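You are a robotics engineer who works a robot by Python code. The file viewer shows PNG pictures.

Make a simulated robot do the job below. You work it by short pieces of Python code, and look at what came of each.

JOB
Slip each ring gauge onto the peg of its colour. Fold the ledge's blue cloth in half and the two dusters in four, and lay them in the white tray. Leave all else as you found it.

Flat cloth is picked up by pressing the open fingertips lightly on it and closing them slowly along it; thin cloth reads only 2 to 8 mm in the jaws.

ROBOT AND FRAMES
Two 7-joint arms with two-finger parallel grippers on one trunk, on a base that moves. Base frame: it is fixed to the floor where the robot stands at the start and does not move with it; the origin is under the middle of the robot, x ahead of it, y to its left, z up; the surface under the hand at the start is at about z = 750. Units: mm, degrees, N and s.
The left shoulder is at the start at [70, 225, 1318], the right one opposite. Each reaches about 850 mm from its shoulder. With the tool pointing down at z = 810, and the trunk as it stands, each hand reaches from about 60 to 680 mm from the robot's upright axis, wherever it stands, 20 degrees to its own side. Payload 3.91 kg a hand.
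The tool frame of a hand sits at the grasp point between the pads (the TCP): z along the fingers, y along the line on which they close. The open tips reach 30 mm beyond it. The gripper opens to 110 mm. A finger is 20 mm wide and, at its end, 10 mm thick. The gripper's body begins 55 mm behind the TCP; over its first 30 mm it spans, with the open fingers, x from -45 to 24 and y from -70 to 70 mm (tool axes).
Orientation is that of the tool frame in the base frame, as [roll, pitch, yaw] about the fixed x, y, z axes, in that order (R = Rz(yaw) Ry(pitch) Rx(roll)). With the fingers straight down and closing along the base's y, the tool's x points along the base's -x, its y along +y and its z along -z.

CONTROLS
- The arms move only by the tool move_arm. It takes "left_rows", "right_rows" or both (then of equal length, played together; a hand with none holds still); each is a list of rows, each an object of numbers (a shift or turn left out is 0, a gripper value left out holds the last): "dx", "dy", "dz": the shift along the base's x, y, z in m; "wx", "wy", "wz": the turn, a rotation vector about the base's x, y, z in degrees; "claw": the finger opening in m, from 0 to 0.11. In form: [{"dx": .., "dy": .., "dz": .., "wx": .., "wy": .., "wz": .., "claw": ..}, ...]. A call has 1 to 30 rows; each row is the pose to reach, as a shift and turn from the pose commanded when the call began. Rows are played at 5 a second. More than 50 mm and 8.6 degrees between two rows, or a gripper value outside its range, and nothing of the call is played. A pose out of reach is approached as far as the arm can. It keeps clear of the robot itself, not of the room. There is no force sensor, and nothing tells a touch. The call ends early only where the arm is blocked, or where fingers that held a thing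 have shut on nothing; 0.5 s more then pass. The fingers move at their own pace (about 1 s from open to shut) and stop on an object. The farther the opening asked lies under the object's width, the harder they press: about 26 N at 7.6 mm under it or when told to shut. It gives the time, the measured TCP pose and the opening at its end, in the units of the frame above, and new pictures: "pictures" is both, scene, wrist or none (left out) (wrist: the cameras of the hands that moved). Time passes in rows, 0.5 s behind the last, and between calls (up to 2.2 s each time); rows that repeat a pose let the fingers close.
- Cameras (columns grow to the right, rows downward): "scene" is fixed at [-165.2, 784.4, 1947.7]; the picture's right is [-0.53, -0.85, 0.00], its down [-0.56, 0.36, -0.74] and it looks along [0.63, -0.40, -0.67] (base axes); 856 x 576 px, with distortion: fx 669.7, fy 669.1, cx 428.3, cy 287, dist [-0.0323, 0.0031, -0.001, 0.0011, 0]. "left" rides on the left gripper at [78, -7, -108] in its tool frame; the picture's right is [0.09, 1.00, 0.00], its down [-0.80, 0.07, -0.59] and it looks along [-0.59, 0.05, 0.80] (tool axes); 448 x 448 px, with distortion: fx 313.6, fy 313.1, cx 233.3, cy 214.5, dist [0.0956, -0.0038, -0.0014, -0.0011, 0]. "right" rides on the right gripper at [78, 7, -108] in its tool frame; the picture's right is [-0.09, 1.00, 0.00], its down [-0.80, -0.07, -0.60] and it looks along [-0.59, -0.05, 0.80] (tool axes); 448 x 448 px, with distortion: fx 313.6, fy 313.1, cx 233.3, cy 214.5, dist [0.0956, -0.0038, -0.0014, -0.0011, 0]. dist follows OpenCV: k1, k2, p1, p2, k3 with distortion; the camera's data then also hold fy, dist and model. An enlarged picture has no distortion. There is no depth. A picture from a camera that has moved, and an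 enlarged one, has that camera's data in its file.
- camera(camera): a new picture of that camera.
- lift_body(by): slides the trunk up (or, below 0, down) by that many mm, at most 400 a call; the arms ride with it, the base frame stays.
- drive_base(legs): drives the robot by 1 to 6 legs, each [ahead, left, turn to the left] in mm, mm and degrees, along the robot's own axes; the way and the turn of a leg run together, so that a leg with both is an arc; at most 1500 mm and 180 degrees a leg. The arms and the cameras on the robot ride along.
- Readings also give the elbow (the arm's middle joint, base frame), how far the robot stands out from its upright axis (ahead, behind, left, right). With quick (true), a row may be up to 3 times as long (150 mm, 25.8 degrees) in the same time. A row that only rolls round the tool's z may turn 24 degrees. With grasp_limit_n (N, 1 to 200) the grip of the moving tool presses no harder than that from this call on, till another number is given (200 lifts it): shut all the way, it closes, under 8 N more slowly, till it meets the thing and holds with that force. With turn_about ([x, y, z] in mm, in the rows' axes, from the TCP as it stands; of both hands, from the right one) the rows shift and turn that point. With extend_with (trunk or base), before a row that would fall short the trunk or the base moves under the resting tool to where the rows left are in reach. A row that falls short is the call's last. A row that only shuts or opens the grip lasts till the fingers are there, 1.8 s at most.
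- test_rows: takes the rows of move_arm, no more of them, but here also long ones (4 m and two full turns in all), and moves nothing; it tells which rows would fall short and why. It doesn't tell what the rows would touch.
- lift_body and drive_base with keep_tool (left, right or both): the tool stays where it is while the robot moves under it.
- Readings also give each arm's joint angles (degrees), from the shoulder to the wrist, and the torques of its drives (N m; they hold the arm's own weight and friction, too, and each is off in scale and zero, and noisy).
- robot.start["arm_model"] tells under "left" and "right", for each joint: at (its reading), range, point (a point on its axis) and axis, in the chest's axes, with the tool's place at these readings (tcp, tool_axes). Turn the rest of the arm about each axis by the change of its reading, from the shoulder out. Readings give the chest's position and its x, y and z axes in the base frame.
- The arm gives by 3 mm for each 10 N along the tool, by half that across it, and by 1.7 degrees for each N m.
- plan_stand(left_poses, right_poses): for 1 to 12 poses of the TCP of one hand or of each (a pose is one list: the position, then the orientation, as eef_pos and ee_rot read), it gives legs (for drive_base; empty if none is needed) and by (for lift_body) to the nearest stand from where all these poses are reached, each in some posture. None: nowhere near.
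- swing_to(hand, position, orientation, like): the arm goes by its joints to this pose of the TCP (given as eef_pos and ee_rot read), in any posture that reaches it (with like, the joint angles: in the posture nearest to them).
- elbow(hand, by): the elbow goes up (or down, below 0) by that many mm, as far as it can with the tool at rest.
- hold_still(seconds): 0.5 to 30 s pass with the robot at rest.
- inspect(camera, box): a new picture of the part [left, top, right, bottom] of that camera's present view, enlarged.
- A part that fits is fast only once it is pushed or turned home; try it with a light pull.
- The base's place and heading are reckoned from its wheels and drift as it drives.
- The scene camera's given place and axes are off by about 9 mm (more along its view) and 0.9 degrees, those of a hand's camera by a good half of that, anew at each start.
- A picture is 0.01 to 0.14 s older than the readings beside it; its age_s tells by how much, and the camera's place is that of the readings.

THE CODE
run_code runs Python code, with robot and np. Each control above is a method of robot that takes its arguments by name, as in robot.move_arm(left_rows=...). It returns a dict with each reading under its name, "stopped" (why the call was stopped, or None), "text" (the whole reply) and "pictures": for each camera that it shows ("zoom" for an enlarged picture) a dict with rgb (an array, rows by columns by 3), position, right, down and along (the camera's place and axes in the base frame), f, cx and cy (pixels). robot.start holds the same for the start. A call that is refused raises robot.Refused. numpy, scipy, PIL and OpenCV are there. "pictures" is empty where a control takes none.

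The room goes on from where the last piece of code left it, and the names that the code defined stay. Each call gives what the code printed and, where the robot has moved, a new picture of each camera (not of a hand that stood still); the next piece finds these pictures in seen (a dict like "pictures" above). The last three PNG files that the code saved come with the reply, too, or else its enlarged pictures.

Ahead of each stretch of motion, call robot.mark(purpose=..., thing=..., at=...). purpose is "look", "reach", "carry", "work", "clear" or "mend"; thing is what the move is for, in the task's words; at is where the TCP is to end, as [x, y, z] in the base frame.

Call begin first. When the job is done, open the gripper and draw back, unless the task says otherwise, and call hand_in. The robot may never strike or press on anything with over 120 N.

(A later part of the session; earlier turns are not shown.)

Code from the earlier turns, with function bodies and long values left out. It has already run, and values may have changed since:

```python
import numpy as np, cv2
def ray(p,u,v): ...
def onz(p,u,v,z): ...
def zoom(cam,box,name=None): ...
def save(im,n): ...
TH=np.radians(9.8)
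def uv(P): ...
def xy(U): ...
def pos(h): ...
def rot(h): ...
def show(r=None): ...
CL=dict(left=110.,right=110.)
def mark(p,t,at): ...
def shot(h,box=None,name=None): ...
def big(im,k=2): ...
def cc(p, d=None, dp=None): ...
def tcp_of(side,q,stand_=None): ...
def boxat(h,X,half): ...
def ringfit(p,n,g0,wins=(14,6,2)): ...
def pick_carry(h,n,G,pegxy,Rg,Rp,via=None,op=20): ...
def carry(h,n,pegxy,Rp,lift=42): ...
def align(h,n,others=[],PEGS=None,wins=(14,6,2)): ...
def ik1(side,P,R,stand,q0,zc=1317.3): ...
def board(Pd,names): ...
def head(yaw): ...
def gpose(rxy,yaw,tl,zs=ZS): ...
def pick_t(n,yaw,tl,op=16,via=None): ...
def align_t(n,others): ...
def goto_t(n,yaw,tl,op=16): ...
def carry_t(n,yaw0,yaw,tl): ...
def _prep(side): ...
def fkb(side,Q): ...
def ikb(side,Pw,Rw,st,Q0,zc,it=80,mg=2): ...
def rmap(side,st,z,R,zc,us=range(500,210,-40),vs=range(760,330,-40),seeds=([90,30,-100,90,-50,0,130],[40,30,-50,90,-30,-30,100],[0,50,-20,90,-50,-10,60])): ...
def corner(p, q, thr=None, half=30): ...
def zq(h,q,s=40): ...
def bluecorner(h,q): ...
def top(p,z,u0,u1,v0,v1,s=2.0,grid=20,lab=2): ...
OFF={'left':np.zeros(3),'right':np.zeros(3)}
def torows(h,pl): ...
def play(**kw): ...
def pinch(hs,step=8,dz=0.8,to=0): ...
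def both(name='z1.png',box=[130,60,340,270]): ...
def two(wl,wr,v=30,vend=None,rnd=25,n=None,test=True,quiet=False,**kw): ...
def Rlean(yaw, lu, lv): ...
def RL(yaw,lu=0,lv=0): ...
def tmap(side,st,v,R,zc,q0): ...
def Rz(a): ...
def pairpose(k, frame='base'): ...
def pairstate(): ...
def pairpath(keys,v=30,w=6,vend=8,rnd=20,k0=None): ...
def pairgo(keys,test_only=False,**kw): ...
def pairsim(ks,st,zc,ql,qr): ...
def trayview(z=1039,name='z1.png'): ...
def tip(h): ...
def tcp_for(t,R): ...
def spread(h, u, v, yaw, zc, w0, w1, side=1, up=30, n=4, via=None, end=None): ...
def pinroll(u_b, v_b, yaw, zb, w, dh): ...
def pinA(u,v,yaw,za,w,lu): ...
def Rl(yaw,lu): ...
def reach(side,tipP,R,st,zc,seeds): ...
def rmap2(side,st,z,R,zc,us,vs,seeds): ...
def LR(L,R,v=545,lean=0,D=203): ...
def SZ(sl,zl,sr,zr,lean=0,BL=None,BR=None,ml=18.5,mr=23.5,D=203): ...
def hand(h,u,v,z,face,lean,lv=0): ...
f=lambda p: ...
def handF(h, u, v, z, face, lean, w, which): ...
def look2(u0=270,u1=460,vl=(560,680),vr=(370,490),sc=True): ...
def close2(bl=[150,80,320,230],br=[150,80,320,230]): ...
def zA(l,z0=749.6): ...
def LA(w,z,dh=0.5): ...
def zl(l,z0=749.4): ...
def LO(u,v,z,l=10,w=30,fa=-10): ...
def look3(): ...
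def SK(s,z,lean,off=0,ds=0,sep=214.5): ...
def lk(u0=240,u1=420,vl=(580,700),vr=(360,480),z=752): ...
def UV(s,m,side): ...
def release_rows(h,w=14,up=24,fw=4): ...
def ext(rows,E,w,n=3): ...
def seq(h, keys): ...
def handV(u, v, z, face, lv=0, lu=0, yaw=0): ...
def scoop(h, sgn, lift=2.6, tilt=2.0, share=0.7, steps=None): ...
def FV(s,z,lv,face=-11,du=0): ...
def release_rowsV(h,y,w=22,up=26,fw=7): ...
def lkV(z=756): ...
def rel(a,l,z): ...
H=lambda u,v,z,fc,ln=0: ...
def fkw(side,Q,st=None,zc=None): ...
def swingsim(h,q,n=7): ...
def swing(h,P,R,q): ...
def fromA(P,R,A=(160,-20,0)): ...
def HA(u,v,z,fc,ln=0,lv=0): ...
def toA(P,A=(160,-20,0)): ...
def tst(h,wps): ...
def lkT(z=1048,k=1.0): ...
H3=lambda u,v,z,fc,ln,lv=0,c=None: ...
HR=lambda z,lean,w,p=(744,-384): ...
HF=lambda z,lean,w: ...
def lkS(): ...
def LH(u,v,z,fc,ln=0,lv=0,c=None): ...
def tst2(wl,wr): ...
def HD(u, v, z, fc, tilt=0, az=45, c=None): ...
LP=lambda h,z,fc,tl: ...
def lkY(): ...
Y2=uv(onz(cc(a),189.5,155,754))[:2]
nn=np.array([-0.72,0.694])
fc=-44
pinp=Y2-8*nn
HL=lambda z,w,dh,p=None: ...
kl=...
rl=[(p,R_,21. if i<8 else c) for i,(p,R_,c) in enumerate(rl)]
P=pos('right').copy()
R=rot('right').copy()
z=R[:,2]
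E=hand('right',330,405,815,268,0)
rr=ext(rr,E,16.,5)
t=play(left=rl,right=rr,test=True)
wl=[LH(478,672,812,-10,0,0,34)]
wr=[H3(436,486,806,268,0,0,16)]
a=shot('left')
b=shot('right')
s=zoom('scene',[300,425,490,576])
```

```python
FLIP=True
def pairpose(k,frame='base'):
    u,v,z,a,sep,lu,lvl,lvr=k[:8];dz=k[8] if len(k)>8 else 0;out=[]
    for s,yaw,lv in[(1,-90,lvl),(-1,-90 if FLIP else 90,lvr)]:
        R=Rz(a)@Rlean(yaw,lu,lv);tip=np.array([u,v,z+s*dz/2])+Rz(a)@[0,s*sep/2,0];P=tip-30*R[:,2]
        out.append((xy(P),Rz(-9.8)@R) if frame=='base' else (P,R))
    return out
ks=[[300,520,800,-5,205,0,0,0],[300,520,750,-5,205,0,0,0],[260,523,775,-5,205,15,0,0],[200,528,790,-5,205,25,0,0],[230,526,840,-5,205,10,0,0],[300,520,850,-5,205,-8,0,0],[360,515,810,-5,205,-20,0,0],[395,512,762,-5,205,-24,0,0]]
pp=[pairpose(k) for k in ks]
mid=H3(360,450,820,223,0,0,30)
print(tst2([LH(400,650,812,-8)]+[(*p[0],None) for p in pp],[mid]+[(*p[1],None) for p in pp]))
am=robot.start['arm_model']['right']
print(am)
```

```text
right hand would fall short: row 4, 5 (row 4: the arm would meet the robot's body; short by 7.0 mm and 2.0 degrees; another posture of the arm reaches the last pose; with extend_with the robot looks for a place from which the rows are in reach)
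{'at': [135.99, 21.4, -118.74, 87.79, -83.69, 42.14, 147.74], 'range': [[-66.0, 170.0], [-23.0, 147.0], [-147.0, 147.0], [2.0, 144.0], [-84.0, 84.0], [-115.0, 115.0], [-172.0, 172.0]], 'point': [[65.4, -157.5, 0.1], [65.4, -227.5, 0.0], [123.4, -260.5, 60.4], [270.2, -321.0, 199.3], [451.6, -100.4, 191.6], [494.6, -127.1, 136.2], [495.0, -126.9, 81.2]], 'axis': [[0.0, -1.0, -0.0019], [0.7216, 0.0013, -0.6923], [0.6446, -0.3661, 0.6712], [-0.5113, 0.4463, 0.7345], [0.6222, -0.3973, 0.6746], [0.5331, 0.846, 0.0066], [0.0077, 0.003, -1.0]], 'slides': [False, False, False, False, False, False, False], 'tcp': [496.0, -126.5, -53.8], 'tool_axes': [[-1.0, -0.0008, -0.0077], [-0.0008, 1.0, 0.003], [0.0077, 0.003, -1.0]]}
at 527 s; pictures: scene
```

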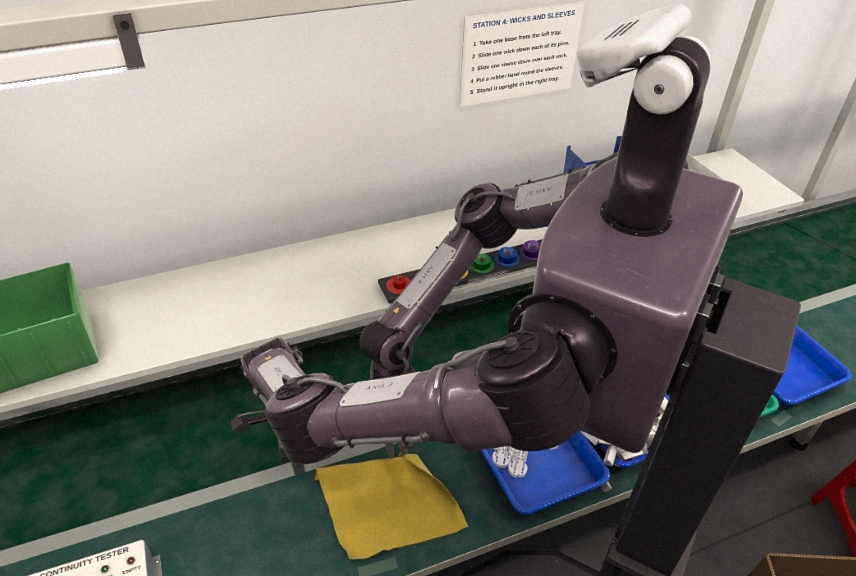

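```python
for ln,ue in[(0,220),(0,200),(-8,200),(-12,190)]:
    ks=[[300,520,800,-5,205,0,0,0],[300,520,750,-5,205,0,0,0],[260,523,775,-5,205,ln/2,0,0],[ue,528,800,-5,205,ln,0,0],[240,526,845,-5,205,min(ln,-5),0,0],[300,520,850,-5,205,-12,0,0],[360,515,810,-5,205,-20,0,0],[405,512,762,-5,205,-24,0,0]]
    pp=[pairpose(k) for k in ks]
    print(ln,ue,tst2([LH(400,650,812,-8)]+[(*p[0],None) for p in pp],[mid]+[(*p[1],None) for p in pp]))
# the curl in 3D
S=cc(s);B=cc(b)
print(s['rgb'].shape)
b2=shot('right',[120,40,300,220]);save(f(b2),'z1.png')
s2=zoom('scene',[385,440,445,490]);save(cv2.convertScaleAbs(big(s2['rgb'],1.5),alpha=1.2),'z2.png')
```

```text
0 220 every row is in reach
0 200 every row is in reach
-8 200 every row is in reach
-12 190 every row is in reach
(575, 856, 3)
at 527 s; pictures: scene, z1.png, z2.png
```

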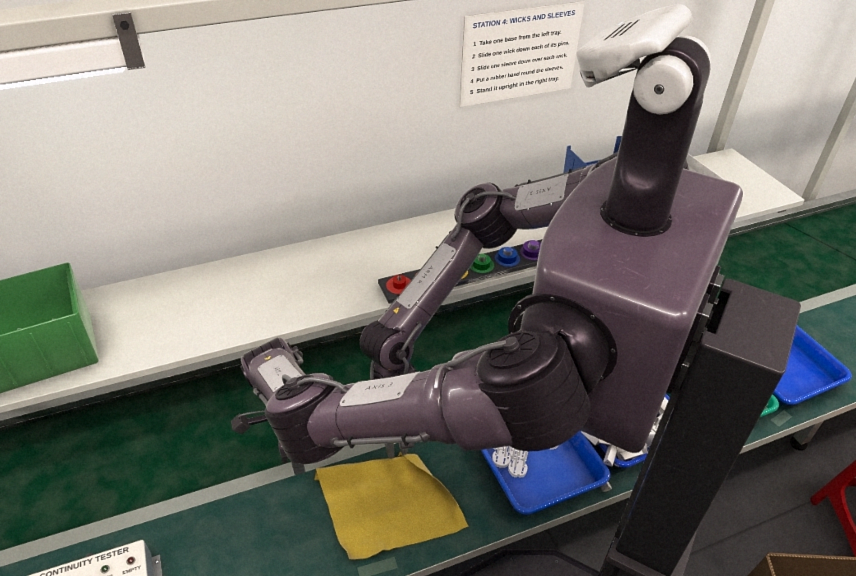

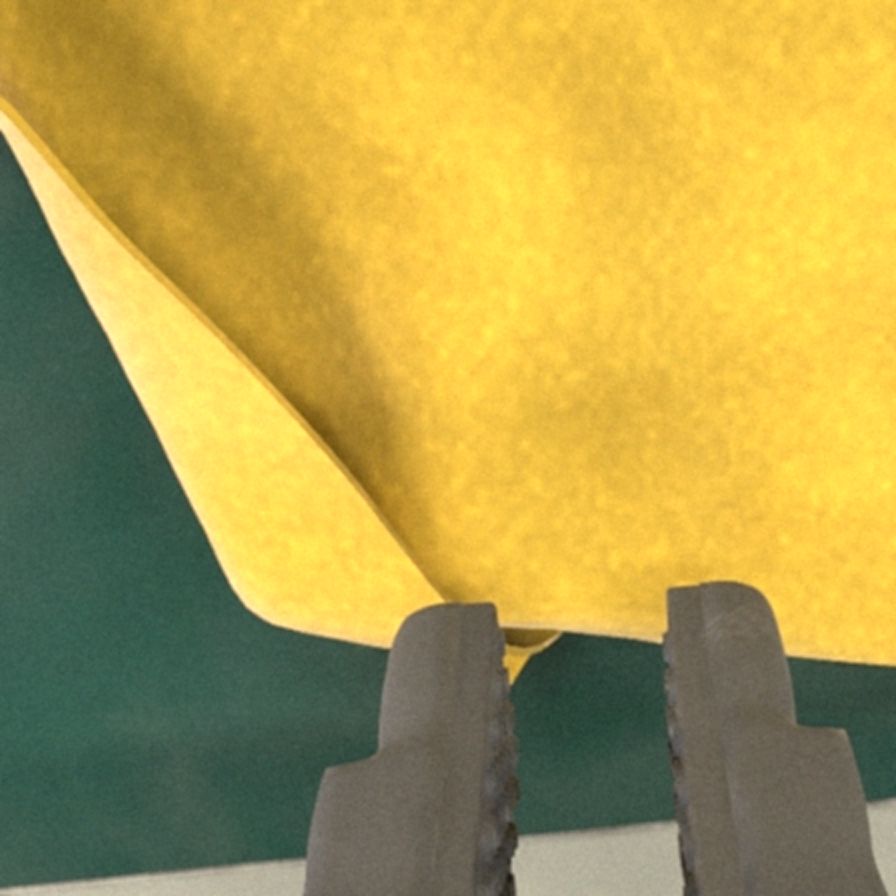

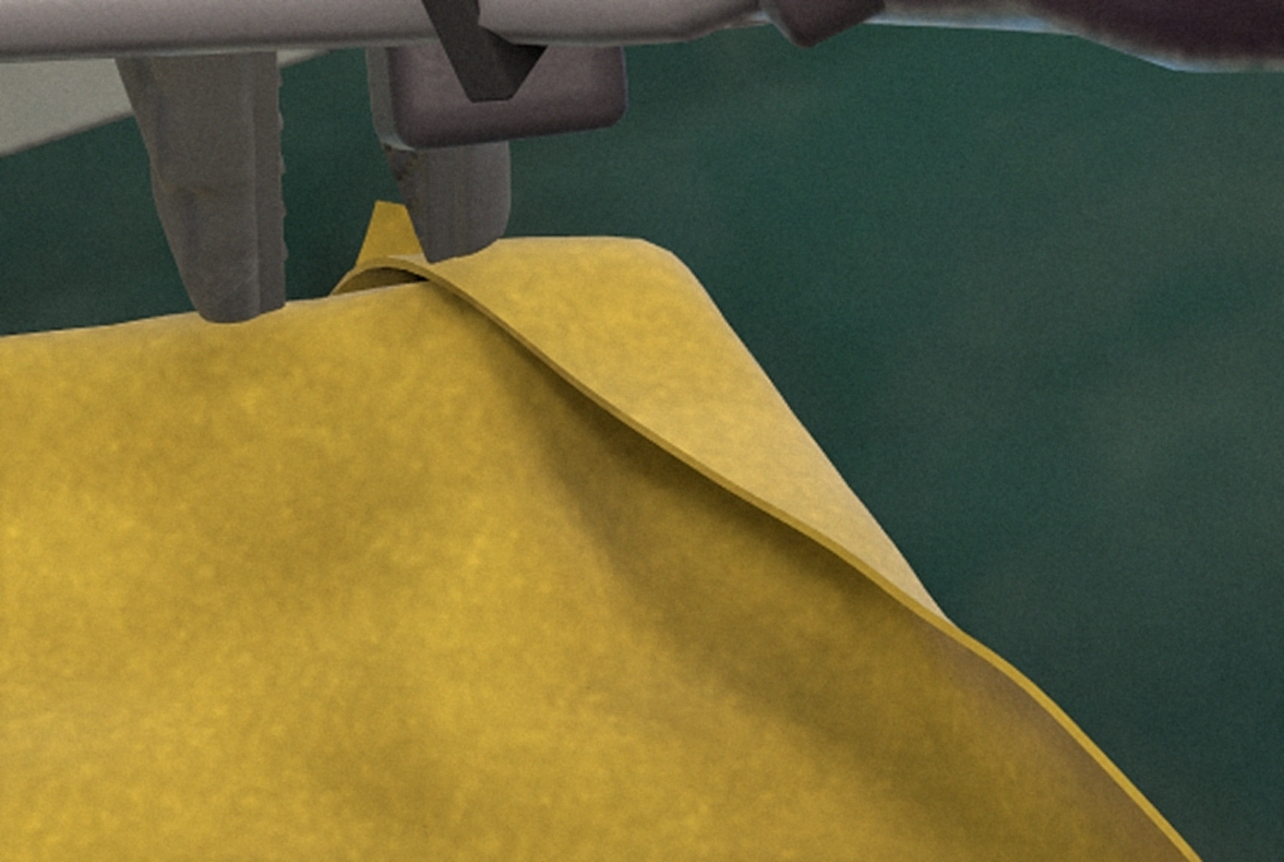

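```python
mark('work','yellow duster, sweep curled corner open',xy([438,445,781]))
k0=handF('right',438,498,765,268,0.8,16,-1);k1=handF('right',438,498,750.2,268,0.8,16,-1)
rows=seq('right',[(k0,3),(k1,3)])
for w in np.linspace(16,109,9)[1:]:
    rows.append(handF('right',438,498,750.2,268,0.8,float(w),-1))
rows.append(rows[-1])
k2=handF('right',436,497,765,268,0.8,109,-1);k3=handF('right',425,490,805,268,0.8,109,-1)
rows+=[k2,((k2[0]+k3[0])/2,k2[1],109),k3]
t=play(right=rows,test=True)
if 'every row' in t['text']: play(right=rows)
b=shot('right');s=zoom('scene',[300,425,490,576])
save(big(b['rgb'],2),'z1.png')
save(cv2.convertScaleAbs(big(s['rgb'],1.5),alpha=1.2),'z2.png')
save(cv2.convertScaleAbs(top(s,752,220,520,360,720,3),alpha=1.2),'z3.png')
```

```text
18 rows: every row is in reach
left uvz [479.  672.1 840.8] rpy [179.8   0.2  70.1] w 34.0 q [ 60.  16. -98.  48. -59. -11. -17.] el [ 229.  662. 1254.]
right uvz [422.6 436.  835.3] rpy [-179.1    0.1  168.4] w 108.8 q [  64.    7. -118.   81.  -55.  -21. -157.] el [ 566.  245. 1259.]
t 531.2 base uv [151.9 235.6] 38.2 chest z 1400.2 stopped None
at 531 s; pictures: scene, right, z1.png, z2.png, z3.png
```

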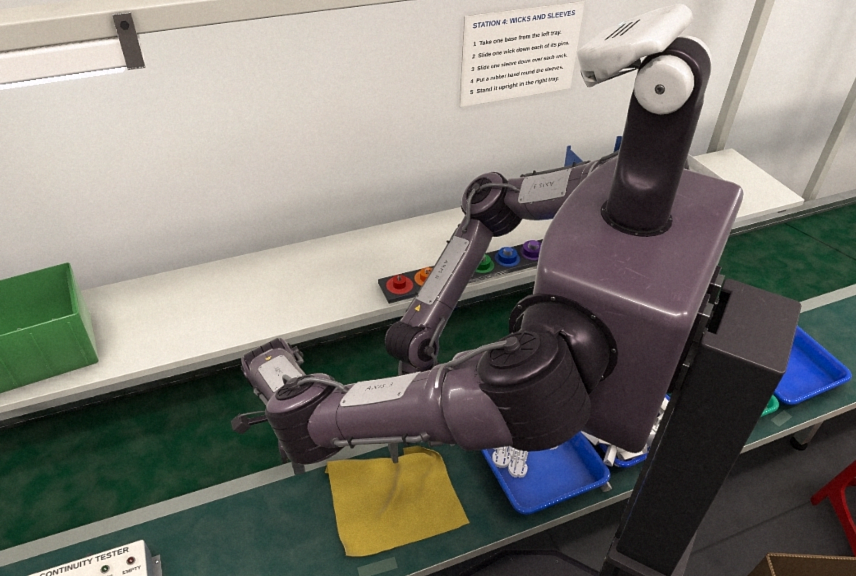

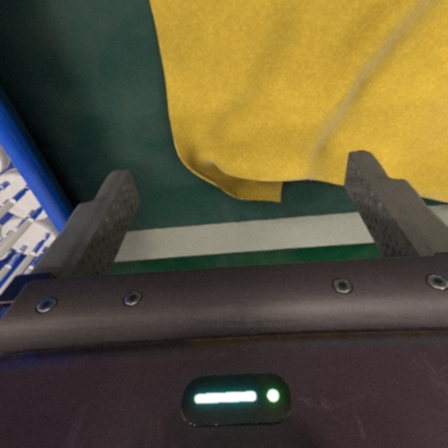

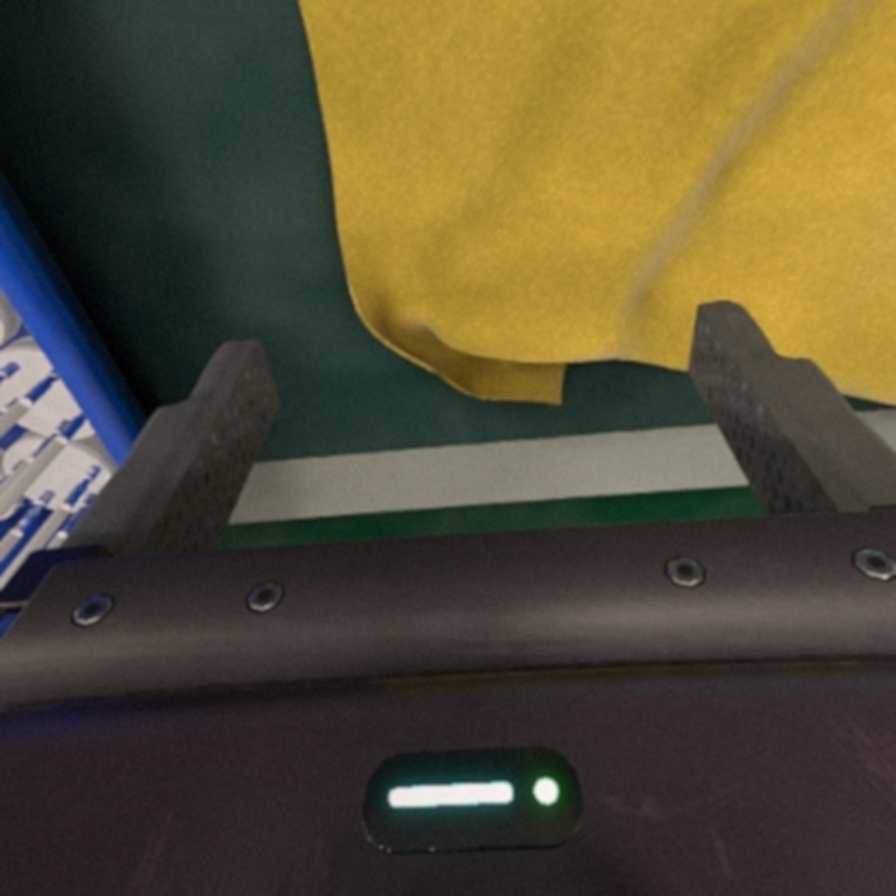

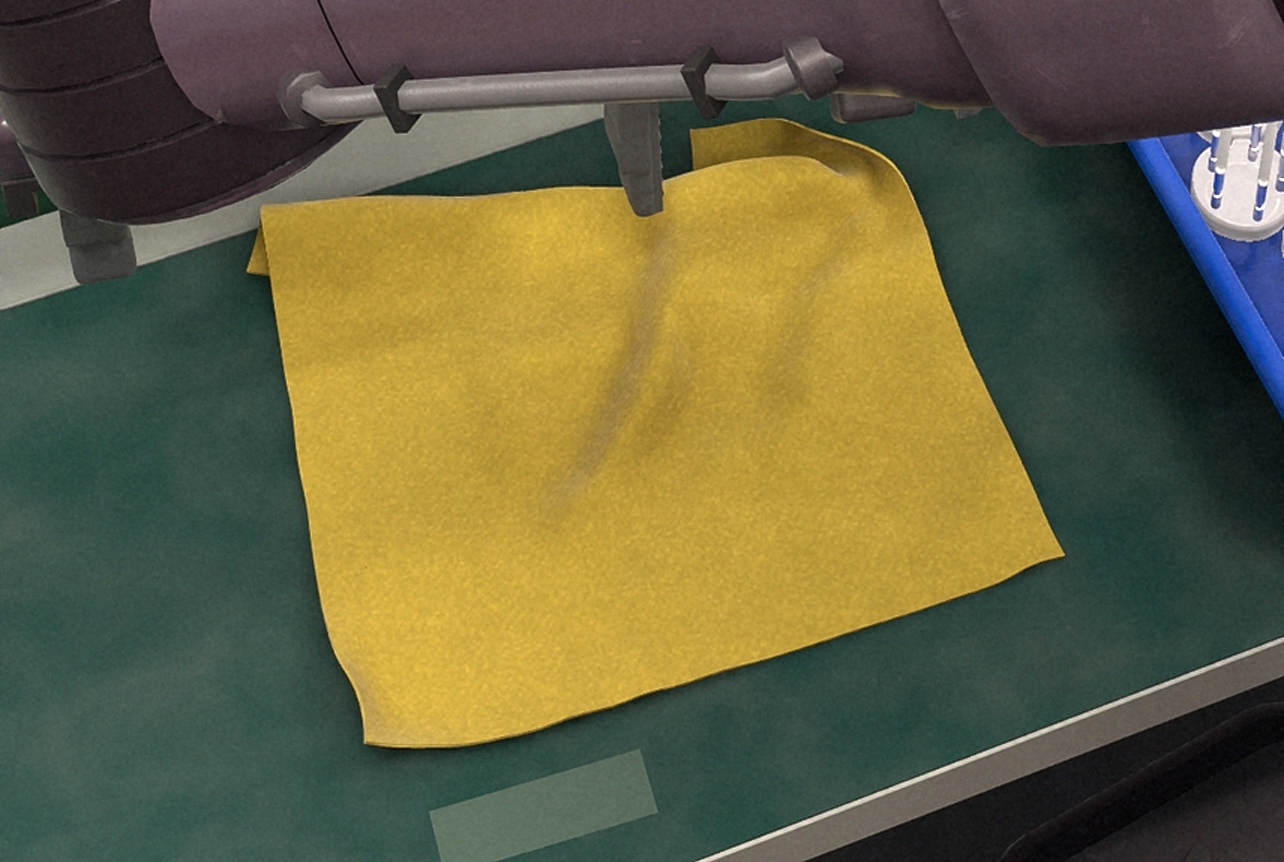

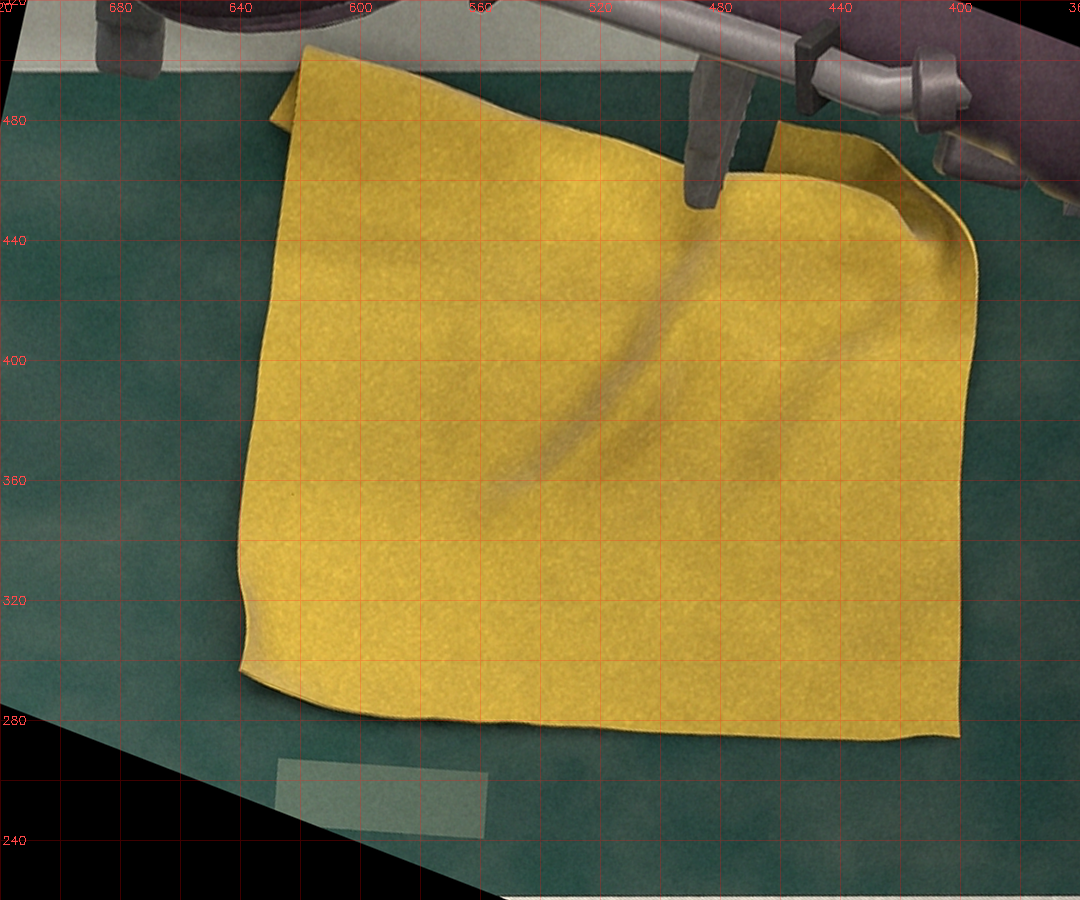

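```python
mark('reach','yellow duster, near corners',xy([297,622,781]))
wl=[LH(297,623,782,-4,0,0,40)]
wr=[LH(286,415,782,-2,0,0,36)]
r=two(wl,wr,v=40)
a=shot('left',[110,50,390,250]);b=shot('right',[80,50,360,250])
save(np.hstack([f(a),f(b)]),'z1.png')
save(cv2.convertScaleAbs(np.hstack([top(a,752,240,360,580,700,5),top(b,752,240,360,360,480,5)]),alpha=1.2),'z3.png')
s=zoom('scene',[300,425,490,576]);save(cv2.convertScaleAbs(big(s['rgb'],1.5),alpha=1.2),'z2.png')
```

```text
14 rows: every row is in reach
left uvz [296.4 623.  812.7] rpy [-180.     0.2   76.3] w 40.0 q [  50.   45. -101.   89.  -48.  -26.   -5.] el [  81.  715. 1253.]
right uvz [286.3 415.4 812.1] rpy [180.   -0.3  78.2] w 35.0 q [ 36.   5. -99.  79. -60. -50. -76.] el [ 486.  201. 1156.]
t 535.0 base uv [151.9 235.6] 38.2 chest z 1400.6 stopped None
at 535 s; pictures: scene, right, left, z1.png, z3.png, z2.png
```

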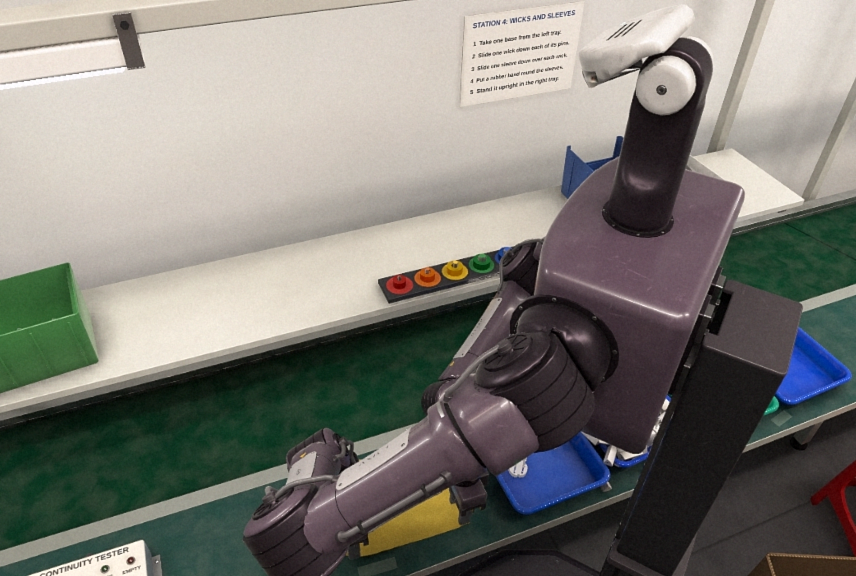

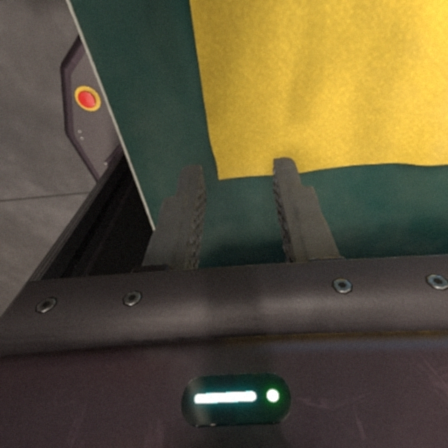

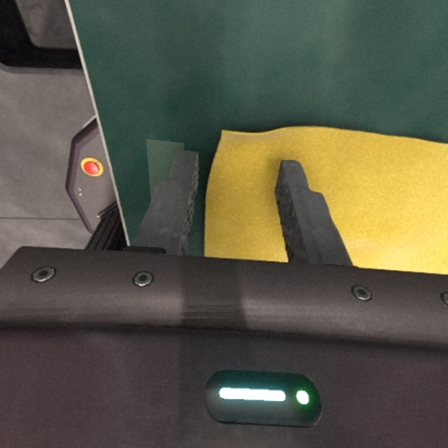

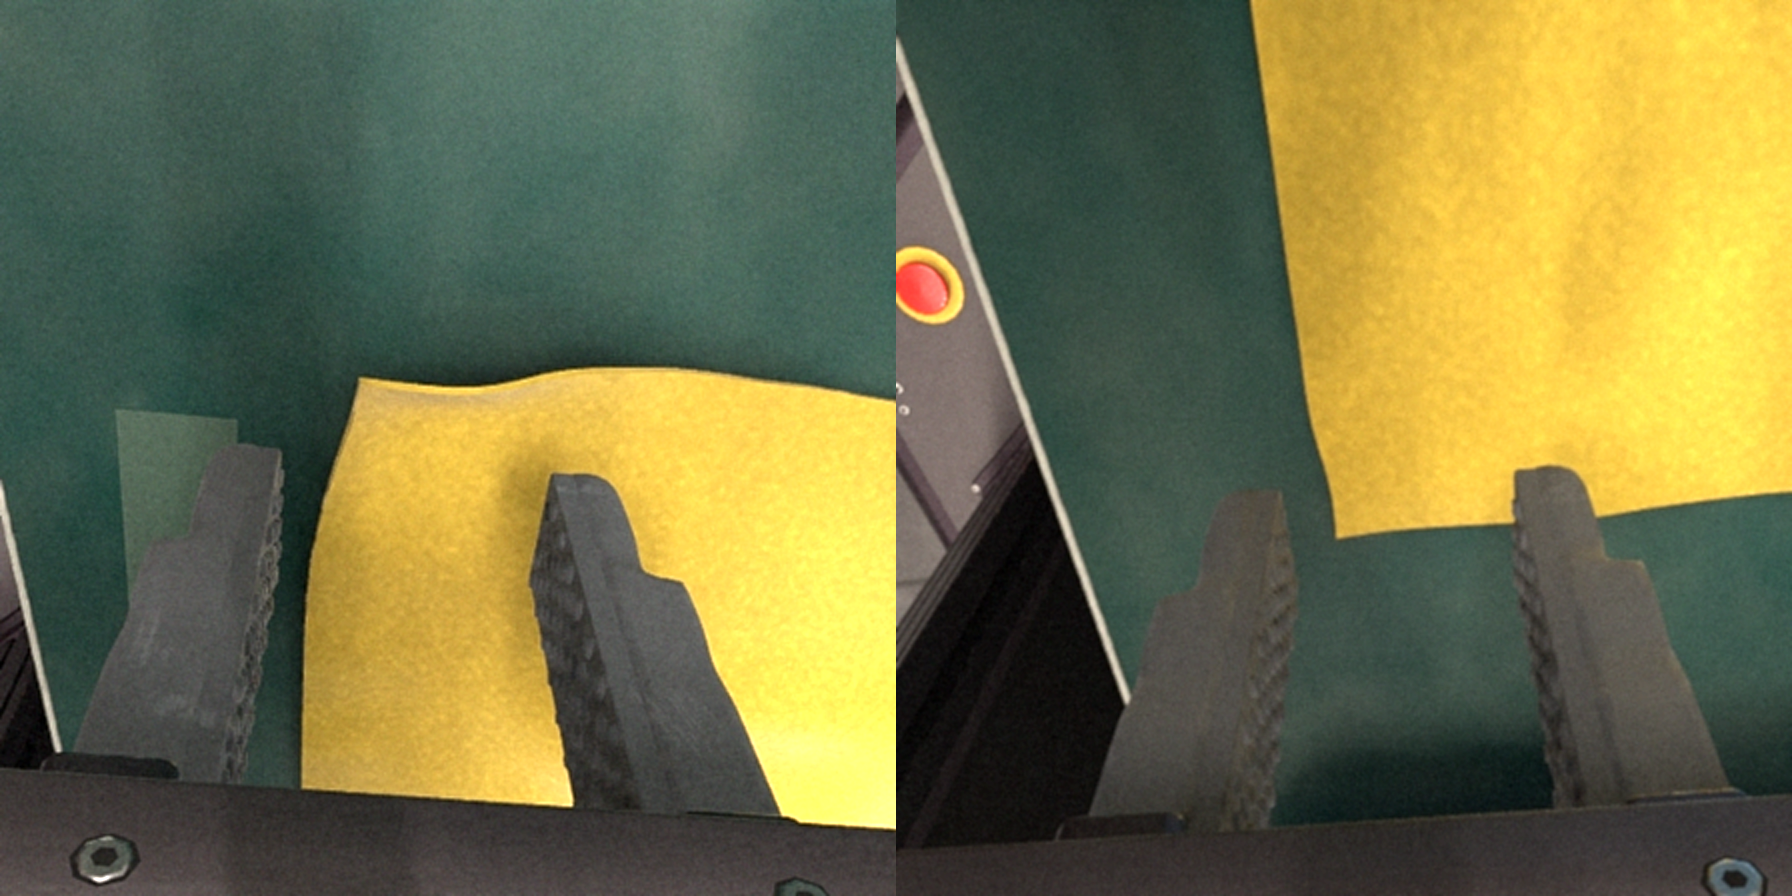

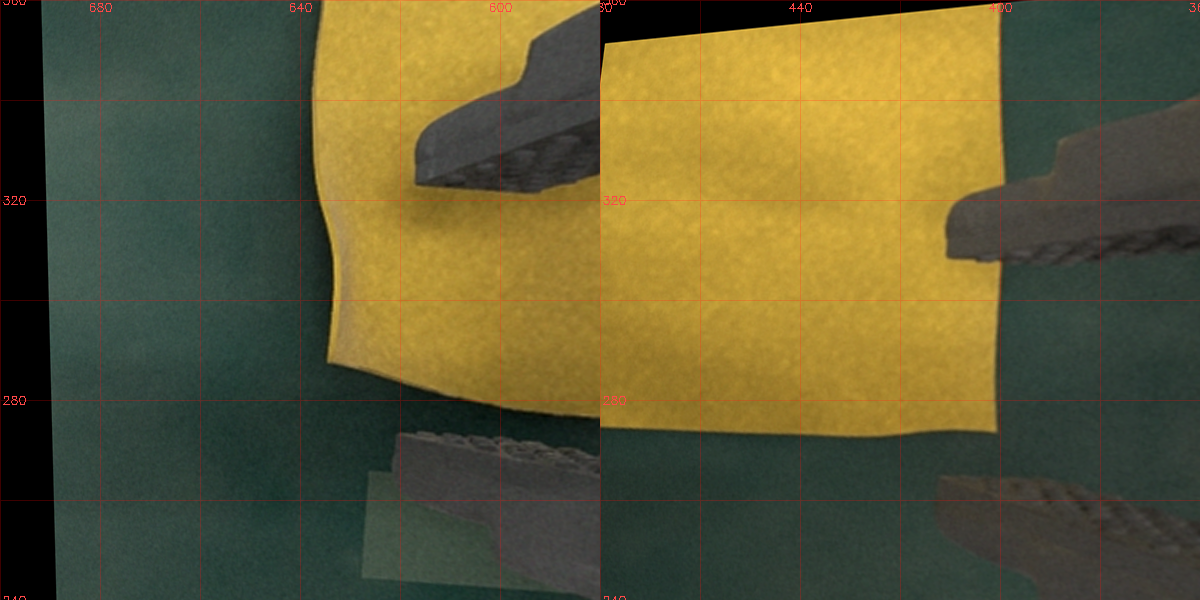

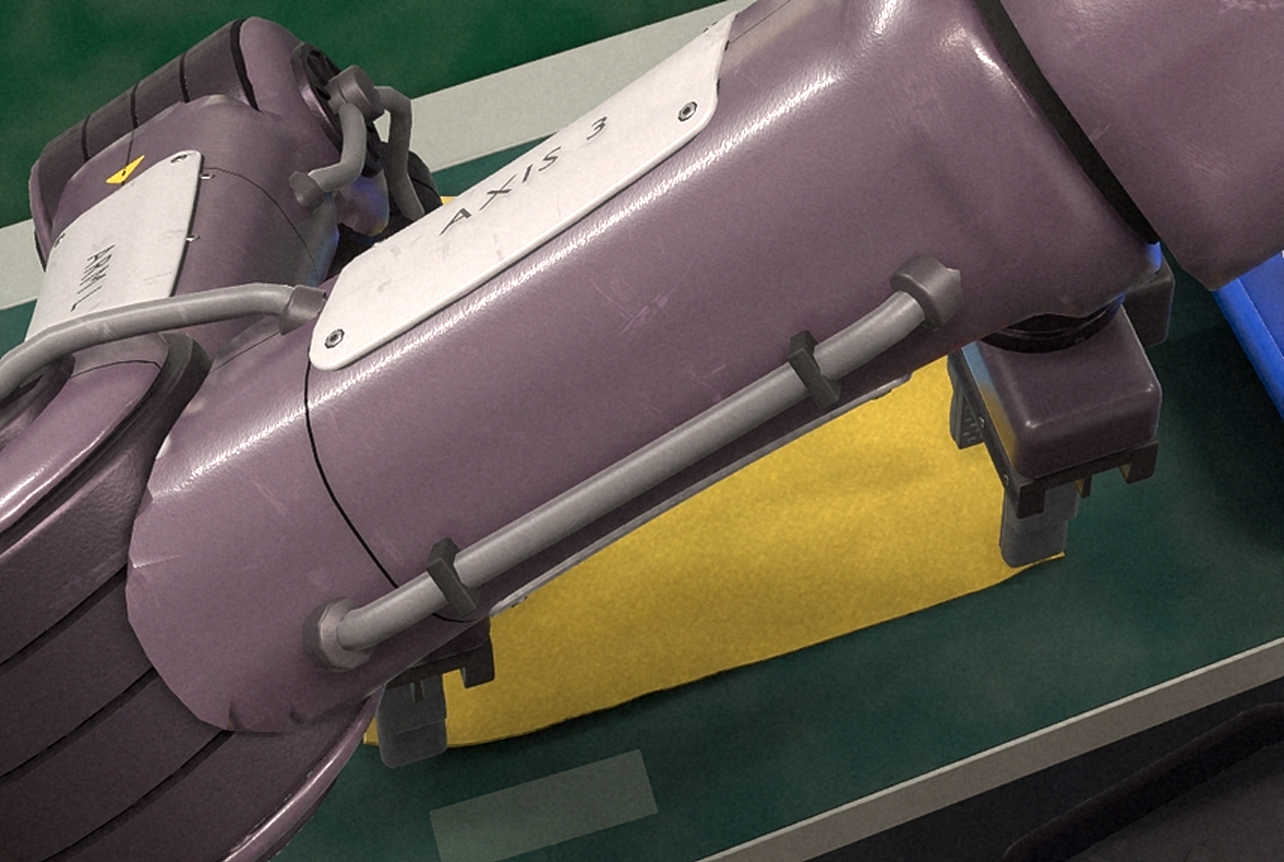

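```python
mark('reach','yellow duster, near corners',xy([291,629,780]))
EL=hand('left',291,629,749.8,-3,2);ER=hand('left',284,416,749.8,-2,2)
EL1=hand('left',291,629,762,-3,2);ER1=hand('left',284,416,762,-2,2)
la=seq('left',[((*EL1,34),2),((*EL,34),3)]);ra=seq('right',[((*ER1,32),2),((*ER,32),3)])
la=[(p,R,34.) for p,R,c in la];ra=[(p,R,32.) for p,R,c in ra]
play(left=la,right=ra)
print(tip('left'),tip('right'))
for h,E in[('left',EL),('right',ER)]: OFF[h]=np.array([0,0,E[0][2]-pos(h)[2]])
print(OFF)
a,b=close2()
```

```text
left uvz [290.6 629.3 780.9] rpy [178.    0.   77.2] w 34.0 q [  47.   44. -102.   84.  -40.  -25.  -10.] el [  79.  709. 1241.]
right uvz [282.7 416.7 781.2] rpy [177.9   0.2  78.2] w 32.2 q [  35.    2. -103.   71.  -55.  -49.  -79.] el [ 470.  211. 1152.]
t 536.3 base uv [151.9 235.6] 38.2 chest z 1400.8 stopped None
[291.7 629.2 750.9] [283.8 416.6 751.2]
{'left': array([ 0. ,  0. , -1.1]), 'right': array([ 0. ,  0. , -1.4])}
at 536 s; pictures: scene, right, left, z1.png
```

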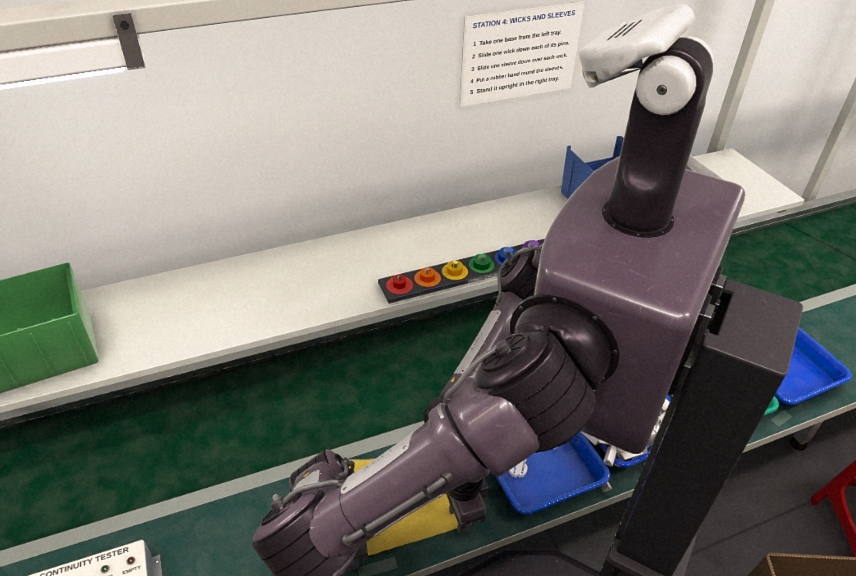

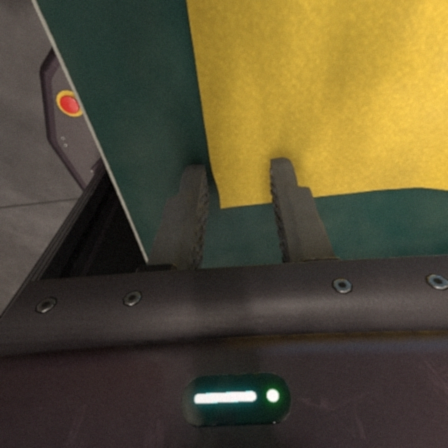

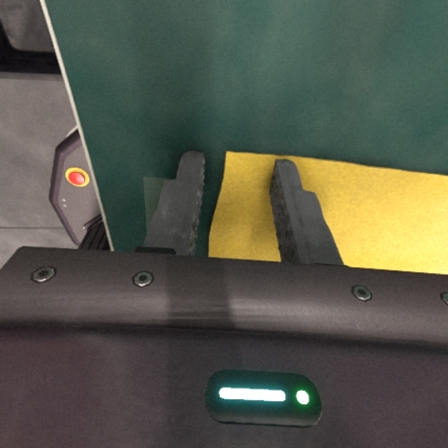

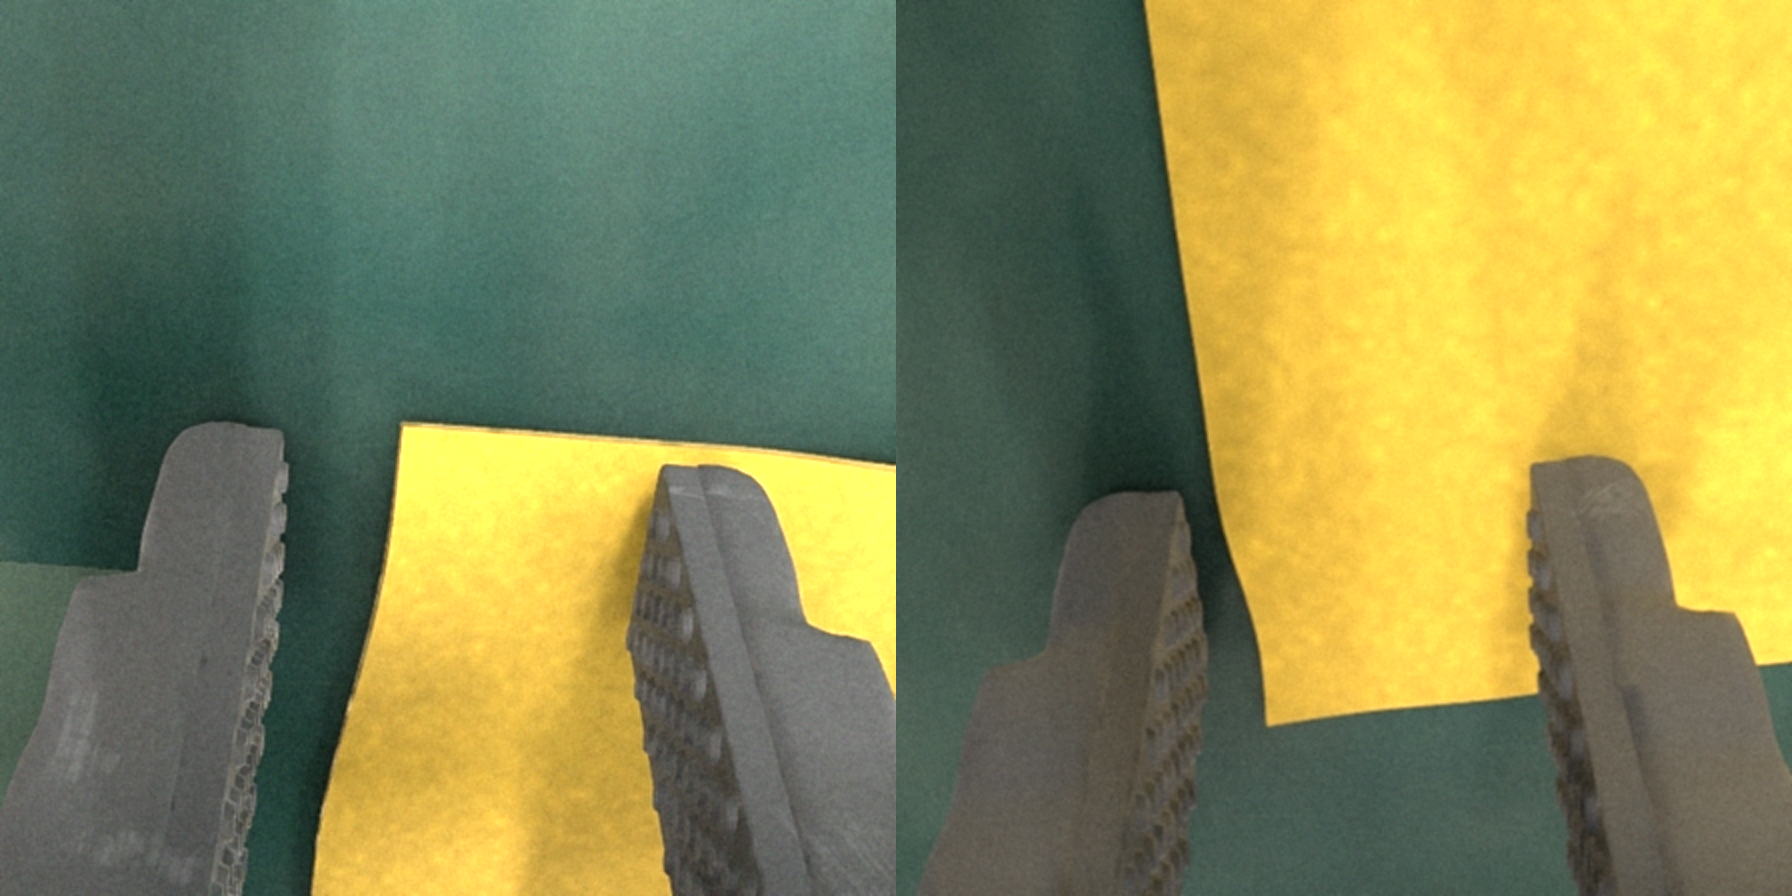

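```python
mark('work','yellow duster, pinch near corners',xy([298,629,786]))
CL['left']=34.;CL['right']=32.
la=scoop('left',-1,lift=2.5,tilt=1.5,share=0.6,steps=[28,23,17,11,6,0]);ra=scoop('right',-1,lift=2.5,tilt=1.5,share=0.6,steps=[27,21.5,16,11,5.5,0])
la+=[(la[-1][0]+[0,0,4],la[-1][1],0.)];ra+=[(ra[-1][0]+[0,0,4],ra[-1][1],0.)]
play(left=la,right=ra)
print(tip('left'),tip('right'))
a,b=close2()
```

```text
left uvz [299.1 628.6 787.6] rpy [176.5  -0.5  77. ] w 1.8 q [  47.   44. -102.   85.  -39.  -26.  -10.] el [  77.  710. 1243.]
right uvz [291.4 415.9 788.5] rpy [176.4   0.   78.3] w 2.0 q [  35.    2. -102.   73.  -57.  -51.  -78.] el [ 475.  210. 1154.]
t 538.7 base uv [152.  235.6] 38.2 chest z 1400.7 stopped None
[300.9 628.7 757.7] [293.3 415.8 758.6]
at 539 s; pictures: scene, right, left, z1.png
```

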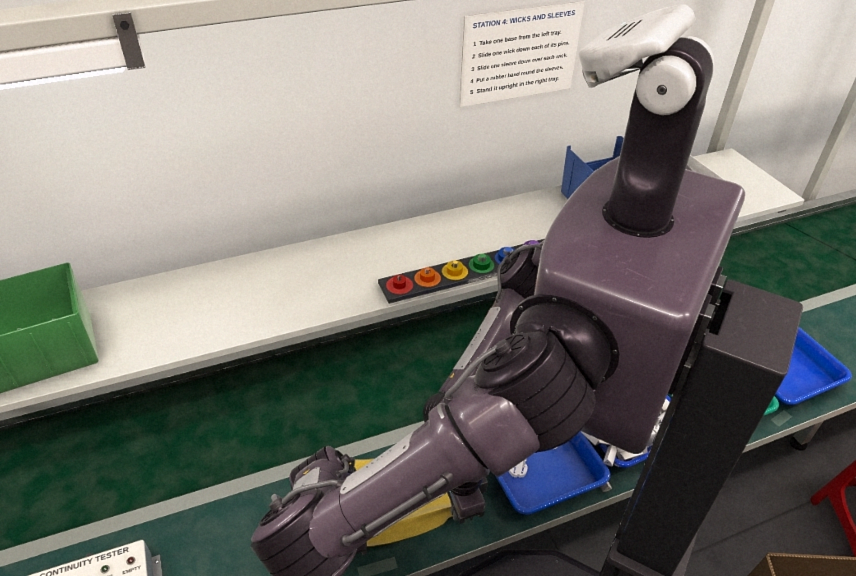

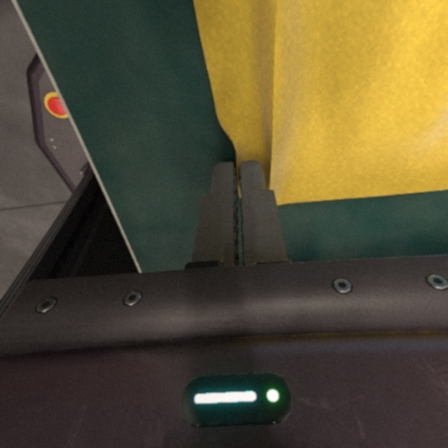

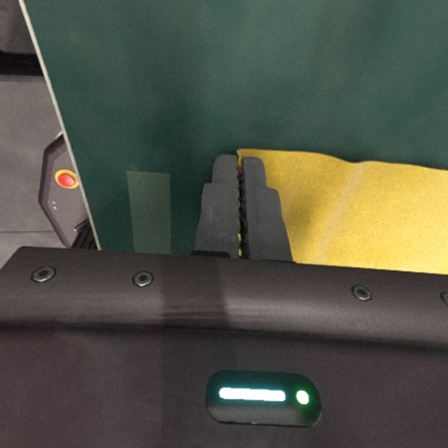

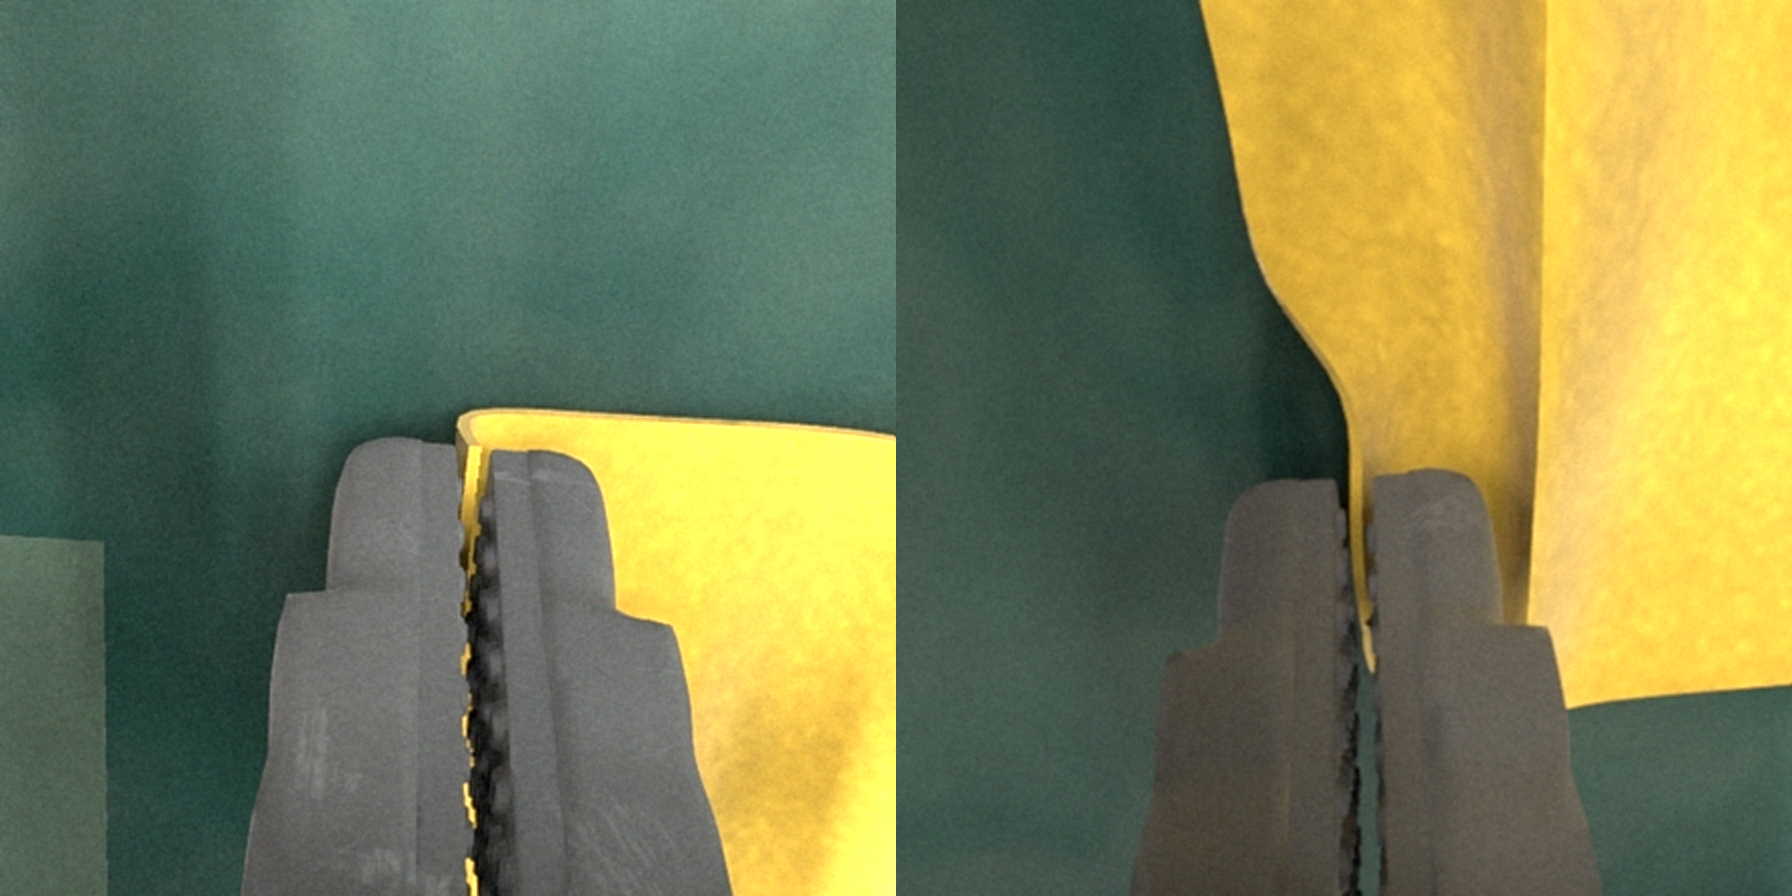

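```python
def toolray(p,u,v):
    o,d=ray(cc(p),u,v);R=p['R'];return R.T@(o-p['tcp']),R.T@d
for nm,p,pts in[('R',b,[(1372-896,670),(1350-896,430),(1355-896,550),(1340-896,480),(1568-896,708)]),('L',a,[(470,450),(470,550),(462,415),(475,895)])]:
    for u_,v_ in pts:
        o,d=toolray(p,u_/2,v_/2)
        print(nm,u_,v_,[(z,(o+d*(z-o[2])/d[2])[:2].round(1).tolist()) for z in(10,20,25,30,35)])
b3=shot('right',[200,130,290,220]);save(cv2.convertScaleAbs(big(b3['rgb'],2),alpha=2.0),'z1.png')
s=zoom('scene',[420,485,490,545]);save(cv2.convertScaleAbs(big(s['rgb'],1.5),alpha=1.5),'z2.png')
```

```text
R 476 670 [(10, [2.5, 2.4]), (20, [-4.1, 2.1]), (25, [-7.4, 1.9]), (30, [-10.7, 1.7]), (35, [-14.0, 1.5])]
R 454 430 [(10, [25.3, 2.5]), (20, [20.6, 2.1]), (25, [18.2, 2.0]), (30, [15.9, 1.8]), (35, [13.5, 1.6])]
R 459 550 [(10, [14.5, 2.0]), (20, [8.9, 1.6]), (25, [6.1, 1.4]), (30, [3.3, 1.2]), (35, [0.5, 1.0])]
R 444 480 [(10, [21.0, 1.3]), (20, [15.9, 0.8]), (25, [13.4, 0.6]), (30, [10.9, 0.4]), (35, [8.4, 0.2])]
R 672 708 [(10, [-3.2, 19.4]), (20, [-10.2, 20.5]), (25, [-13.7, 21.0]), (30, [-17.2, 21.5]), (35, [-20.8, 22.0])]
L 470 450 [(10, [20.5, -1.8]), (20, [15.6, -1.1]), (25, [13.1, -0.7]), (30, [10.7, -0.4]), (35, [8.2, -0.0])]
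L 470 550 [(10, [11.5, -0.8]), (20, [5.9, -0.1]), (25, [3.0, 0.3]), (30, [0.2, 0.7]), (35, [-2.6, 1.1])]
L 462 415 [(10, [23.4, -2.7]), (20, [18.7, -2.1]), (25, [16.4, -1.8]), (30, [14.1, -1.5]), (35, [11.8, -1.2])]
L 475 895 [(10, [-26.0, 3.6]), (20, [-34.8, 4.8]), (25, [-39.2, 5.3]), (30, [-43.6, 5.9]), (35, [-47.9, 6.5])]
at 539 s; pictures: z1.png, z2.png
```

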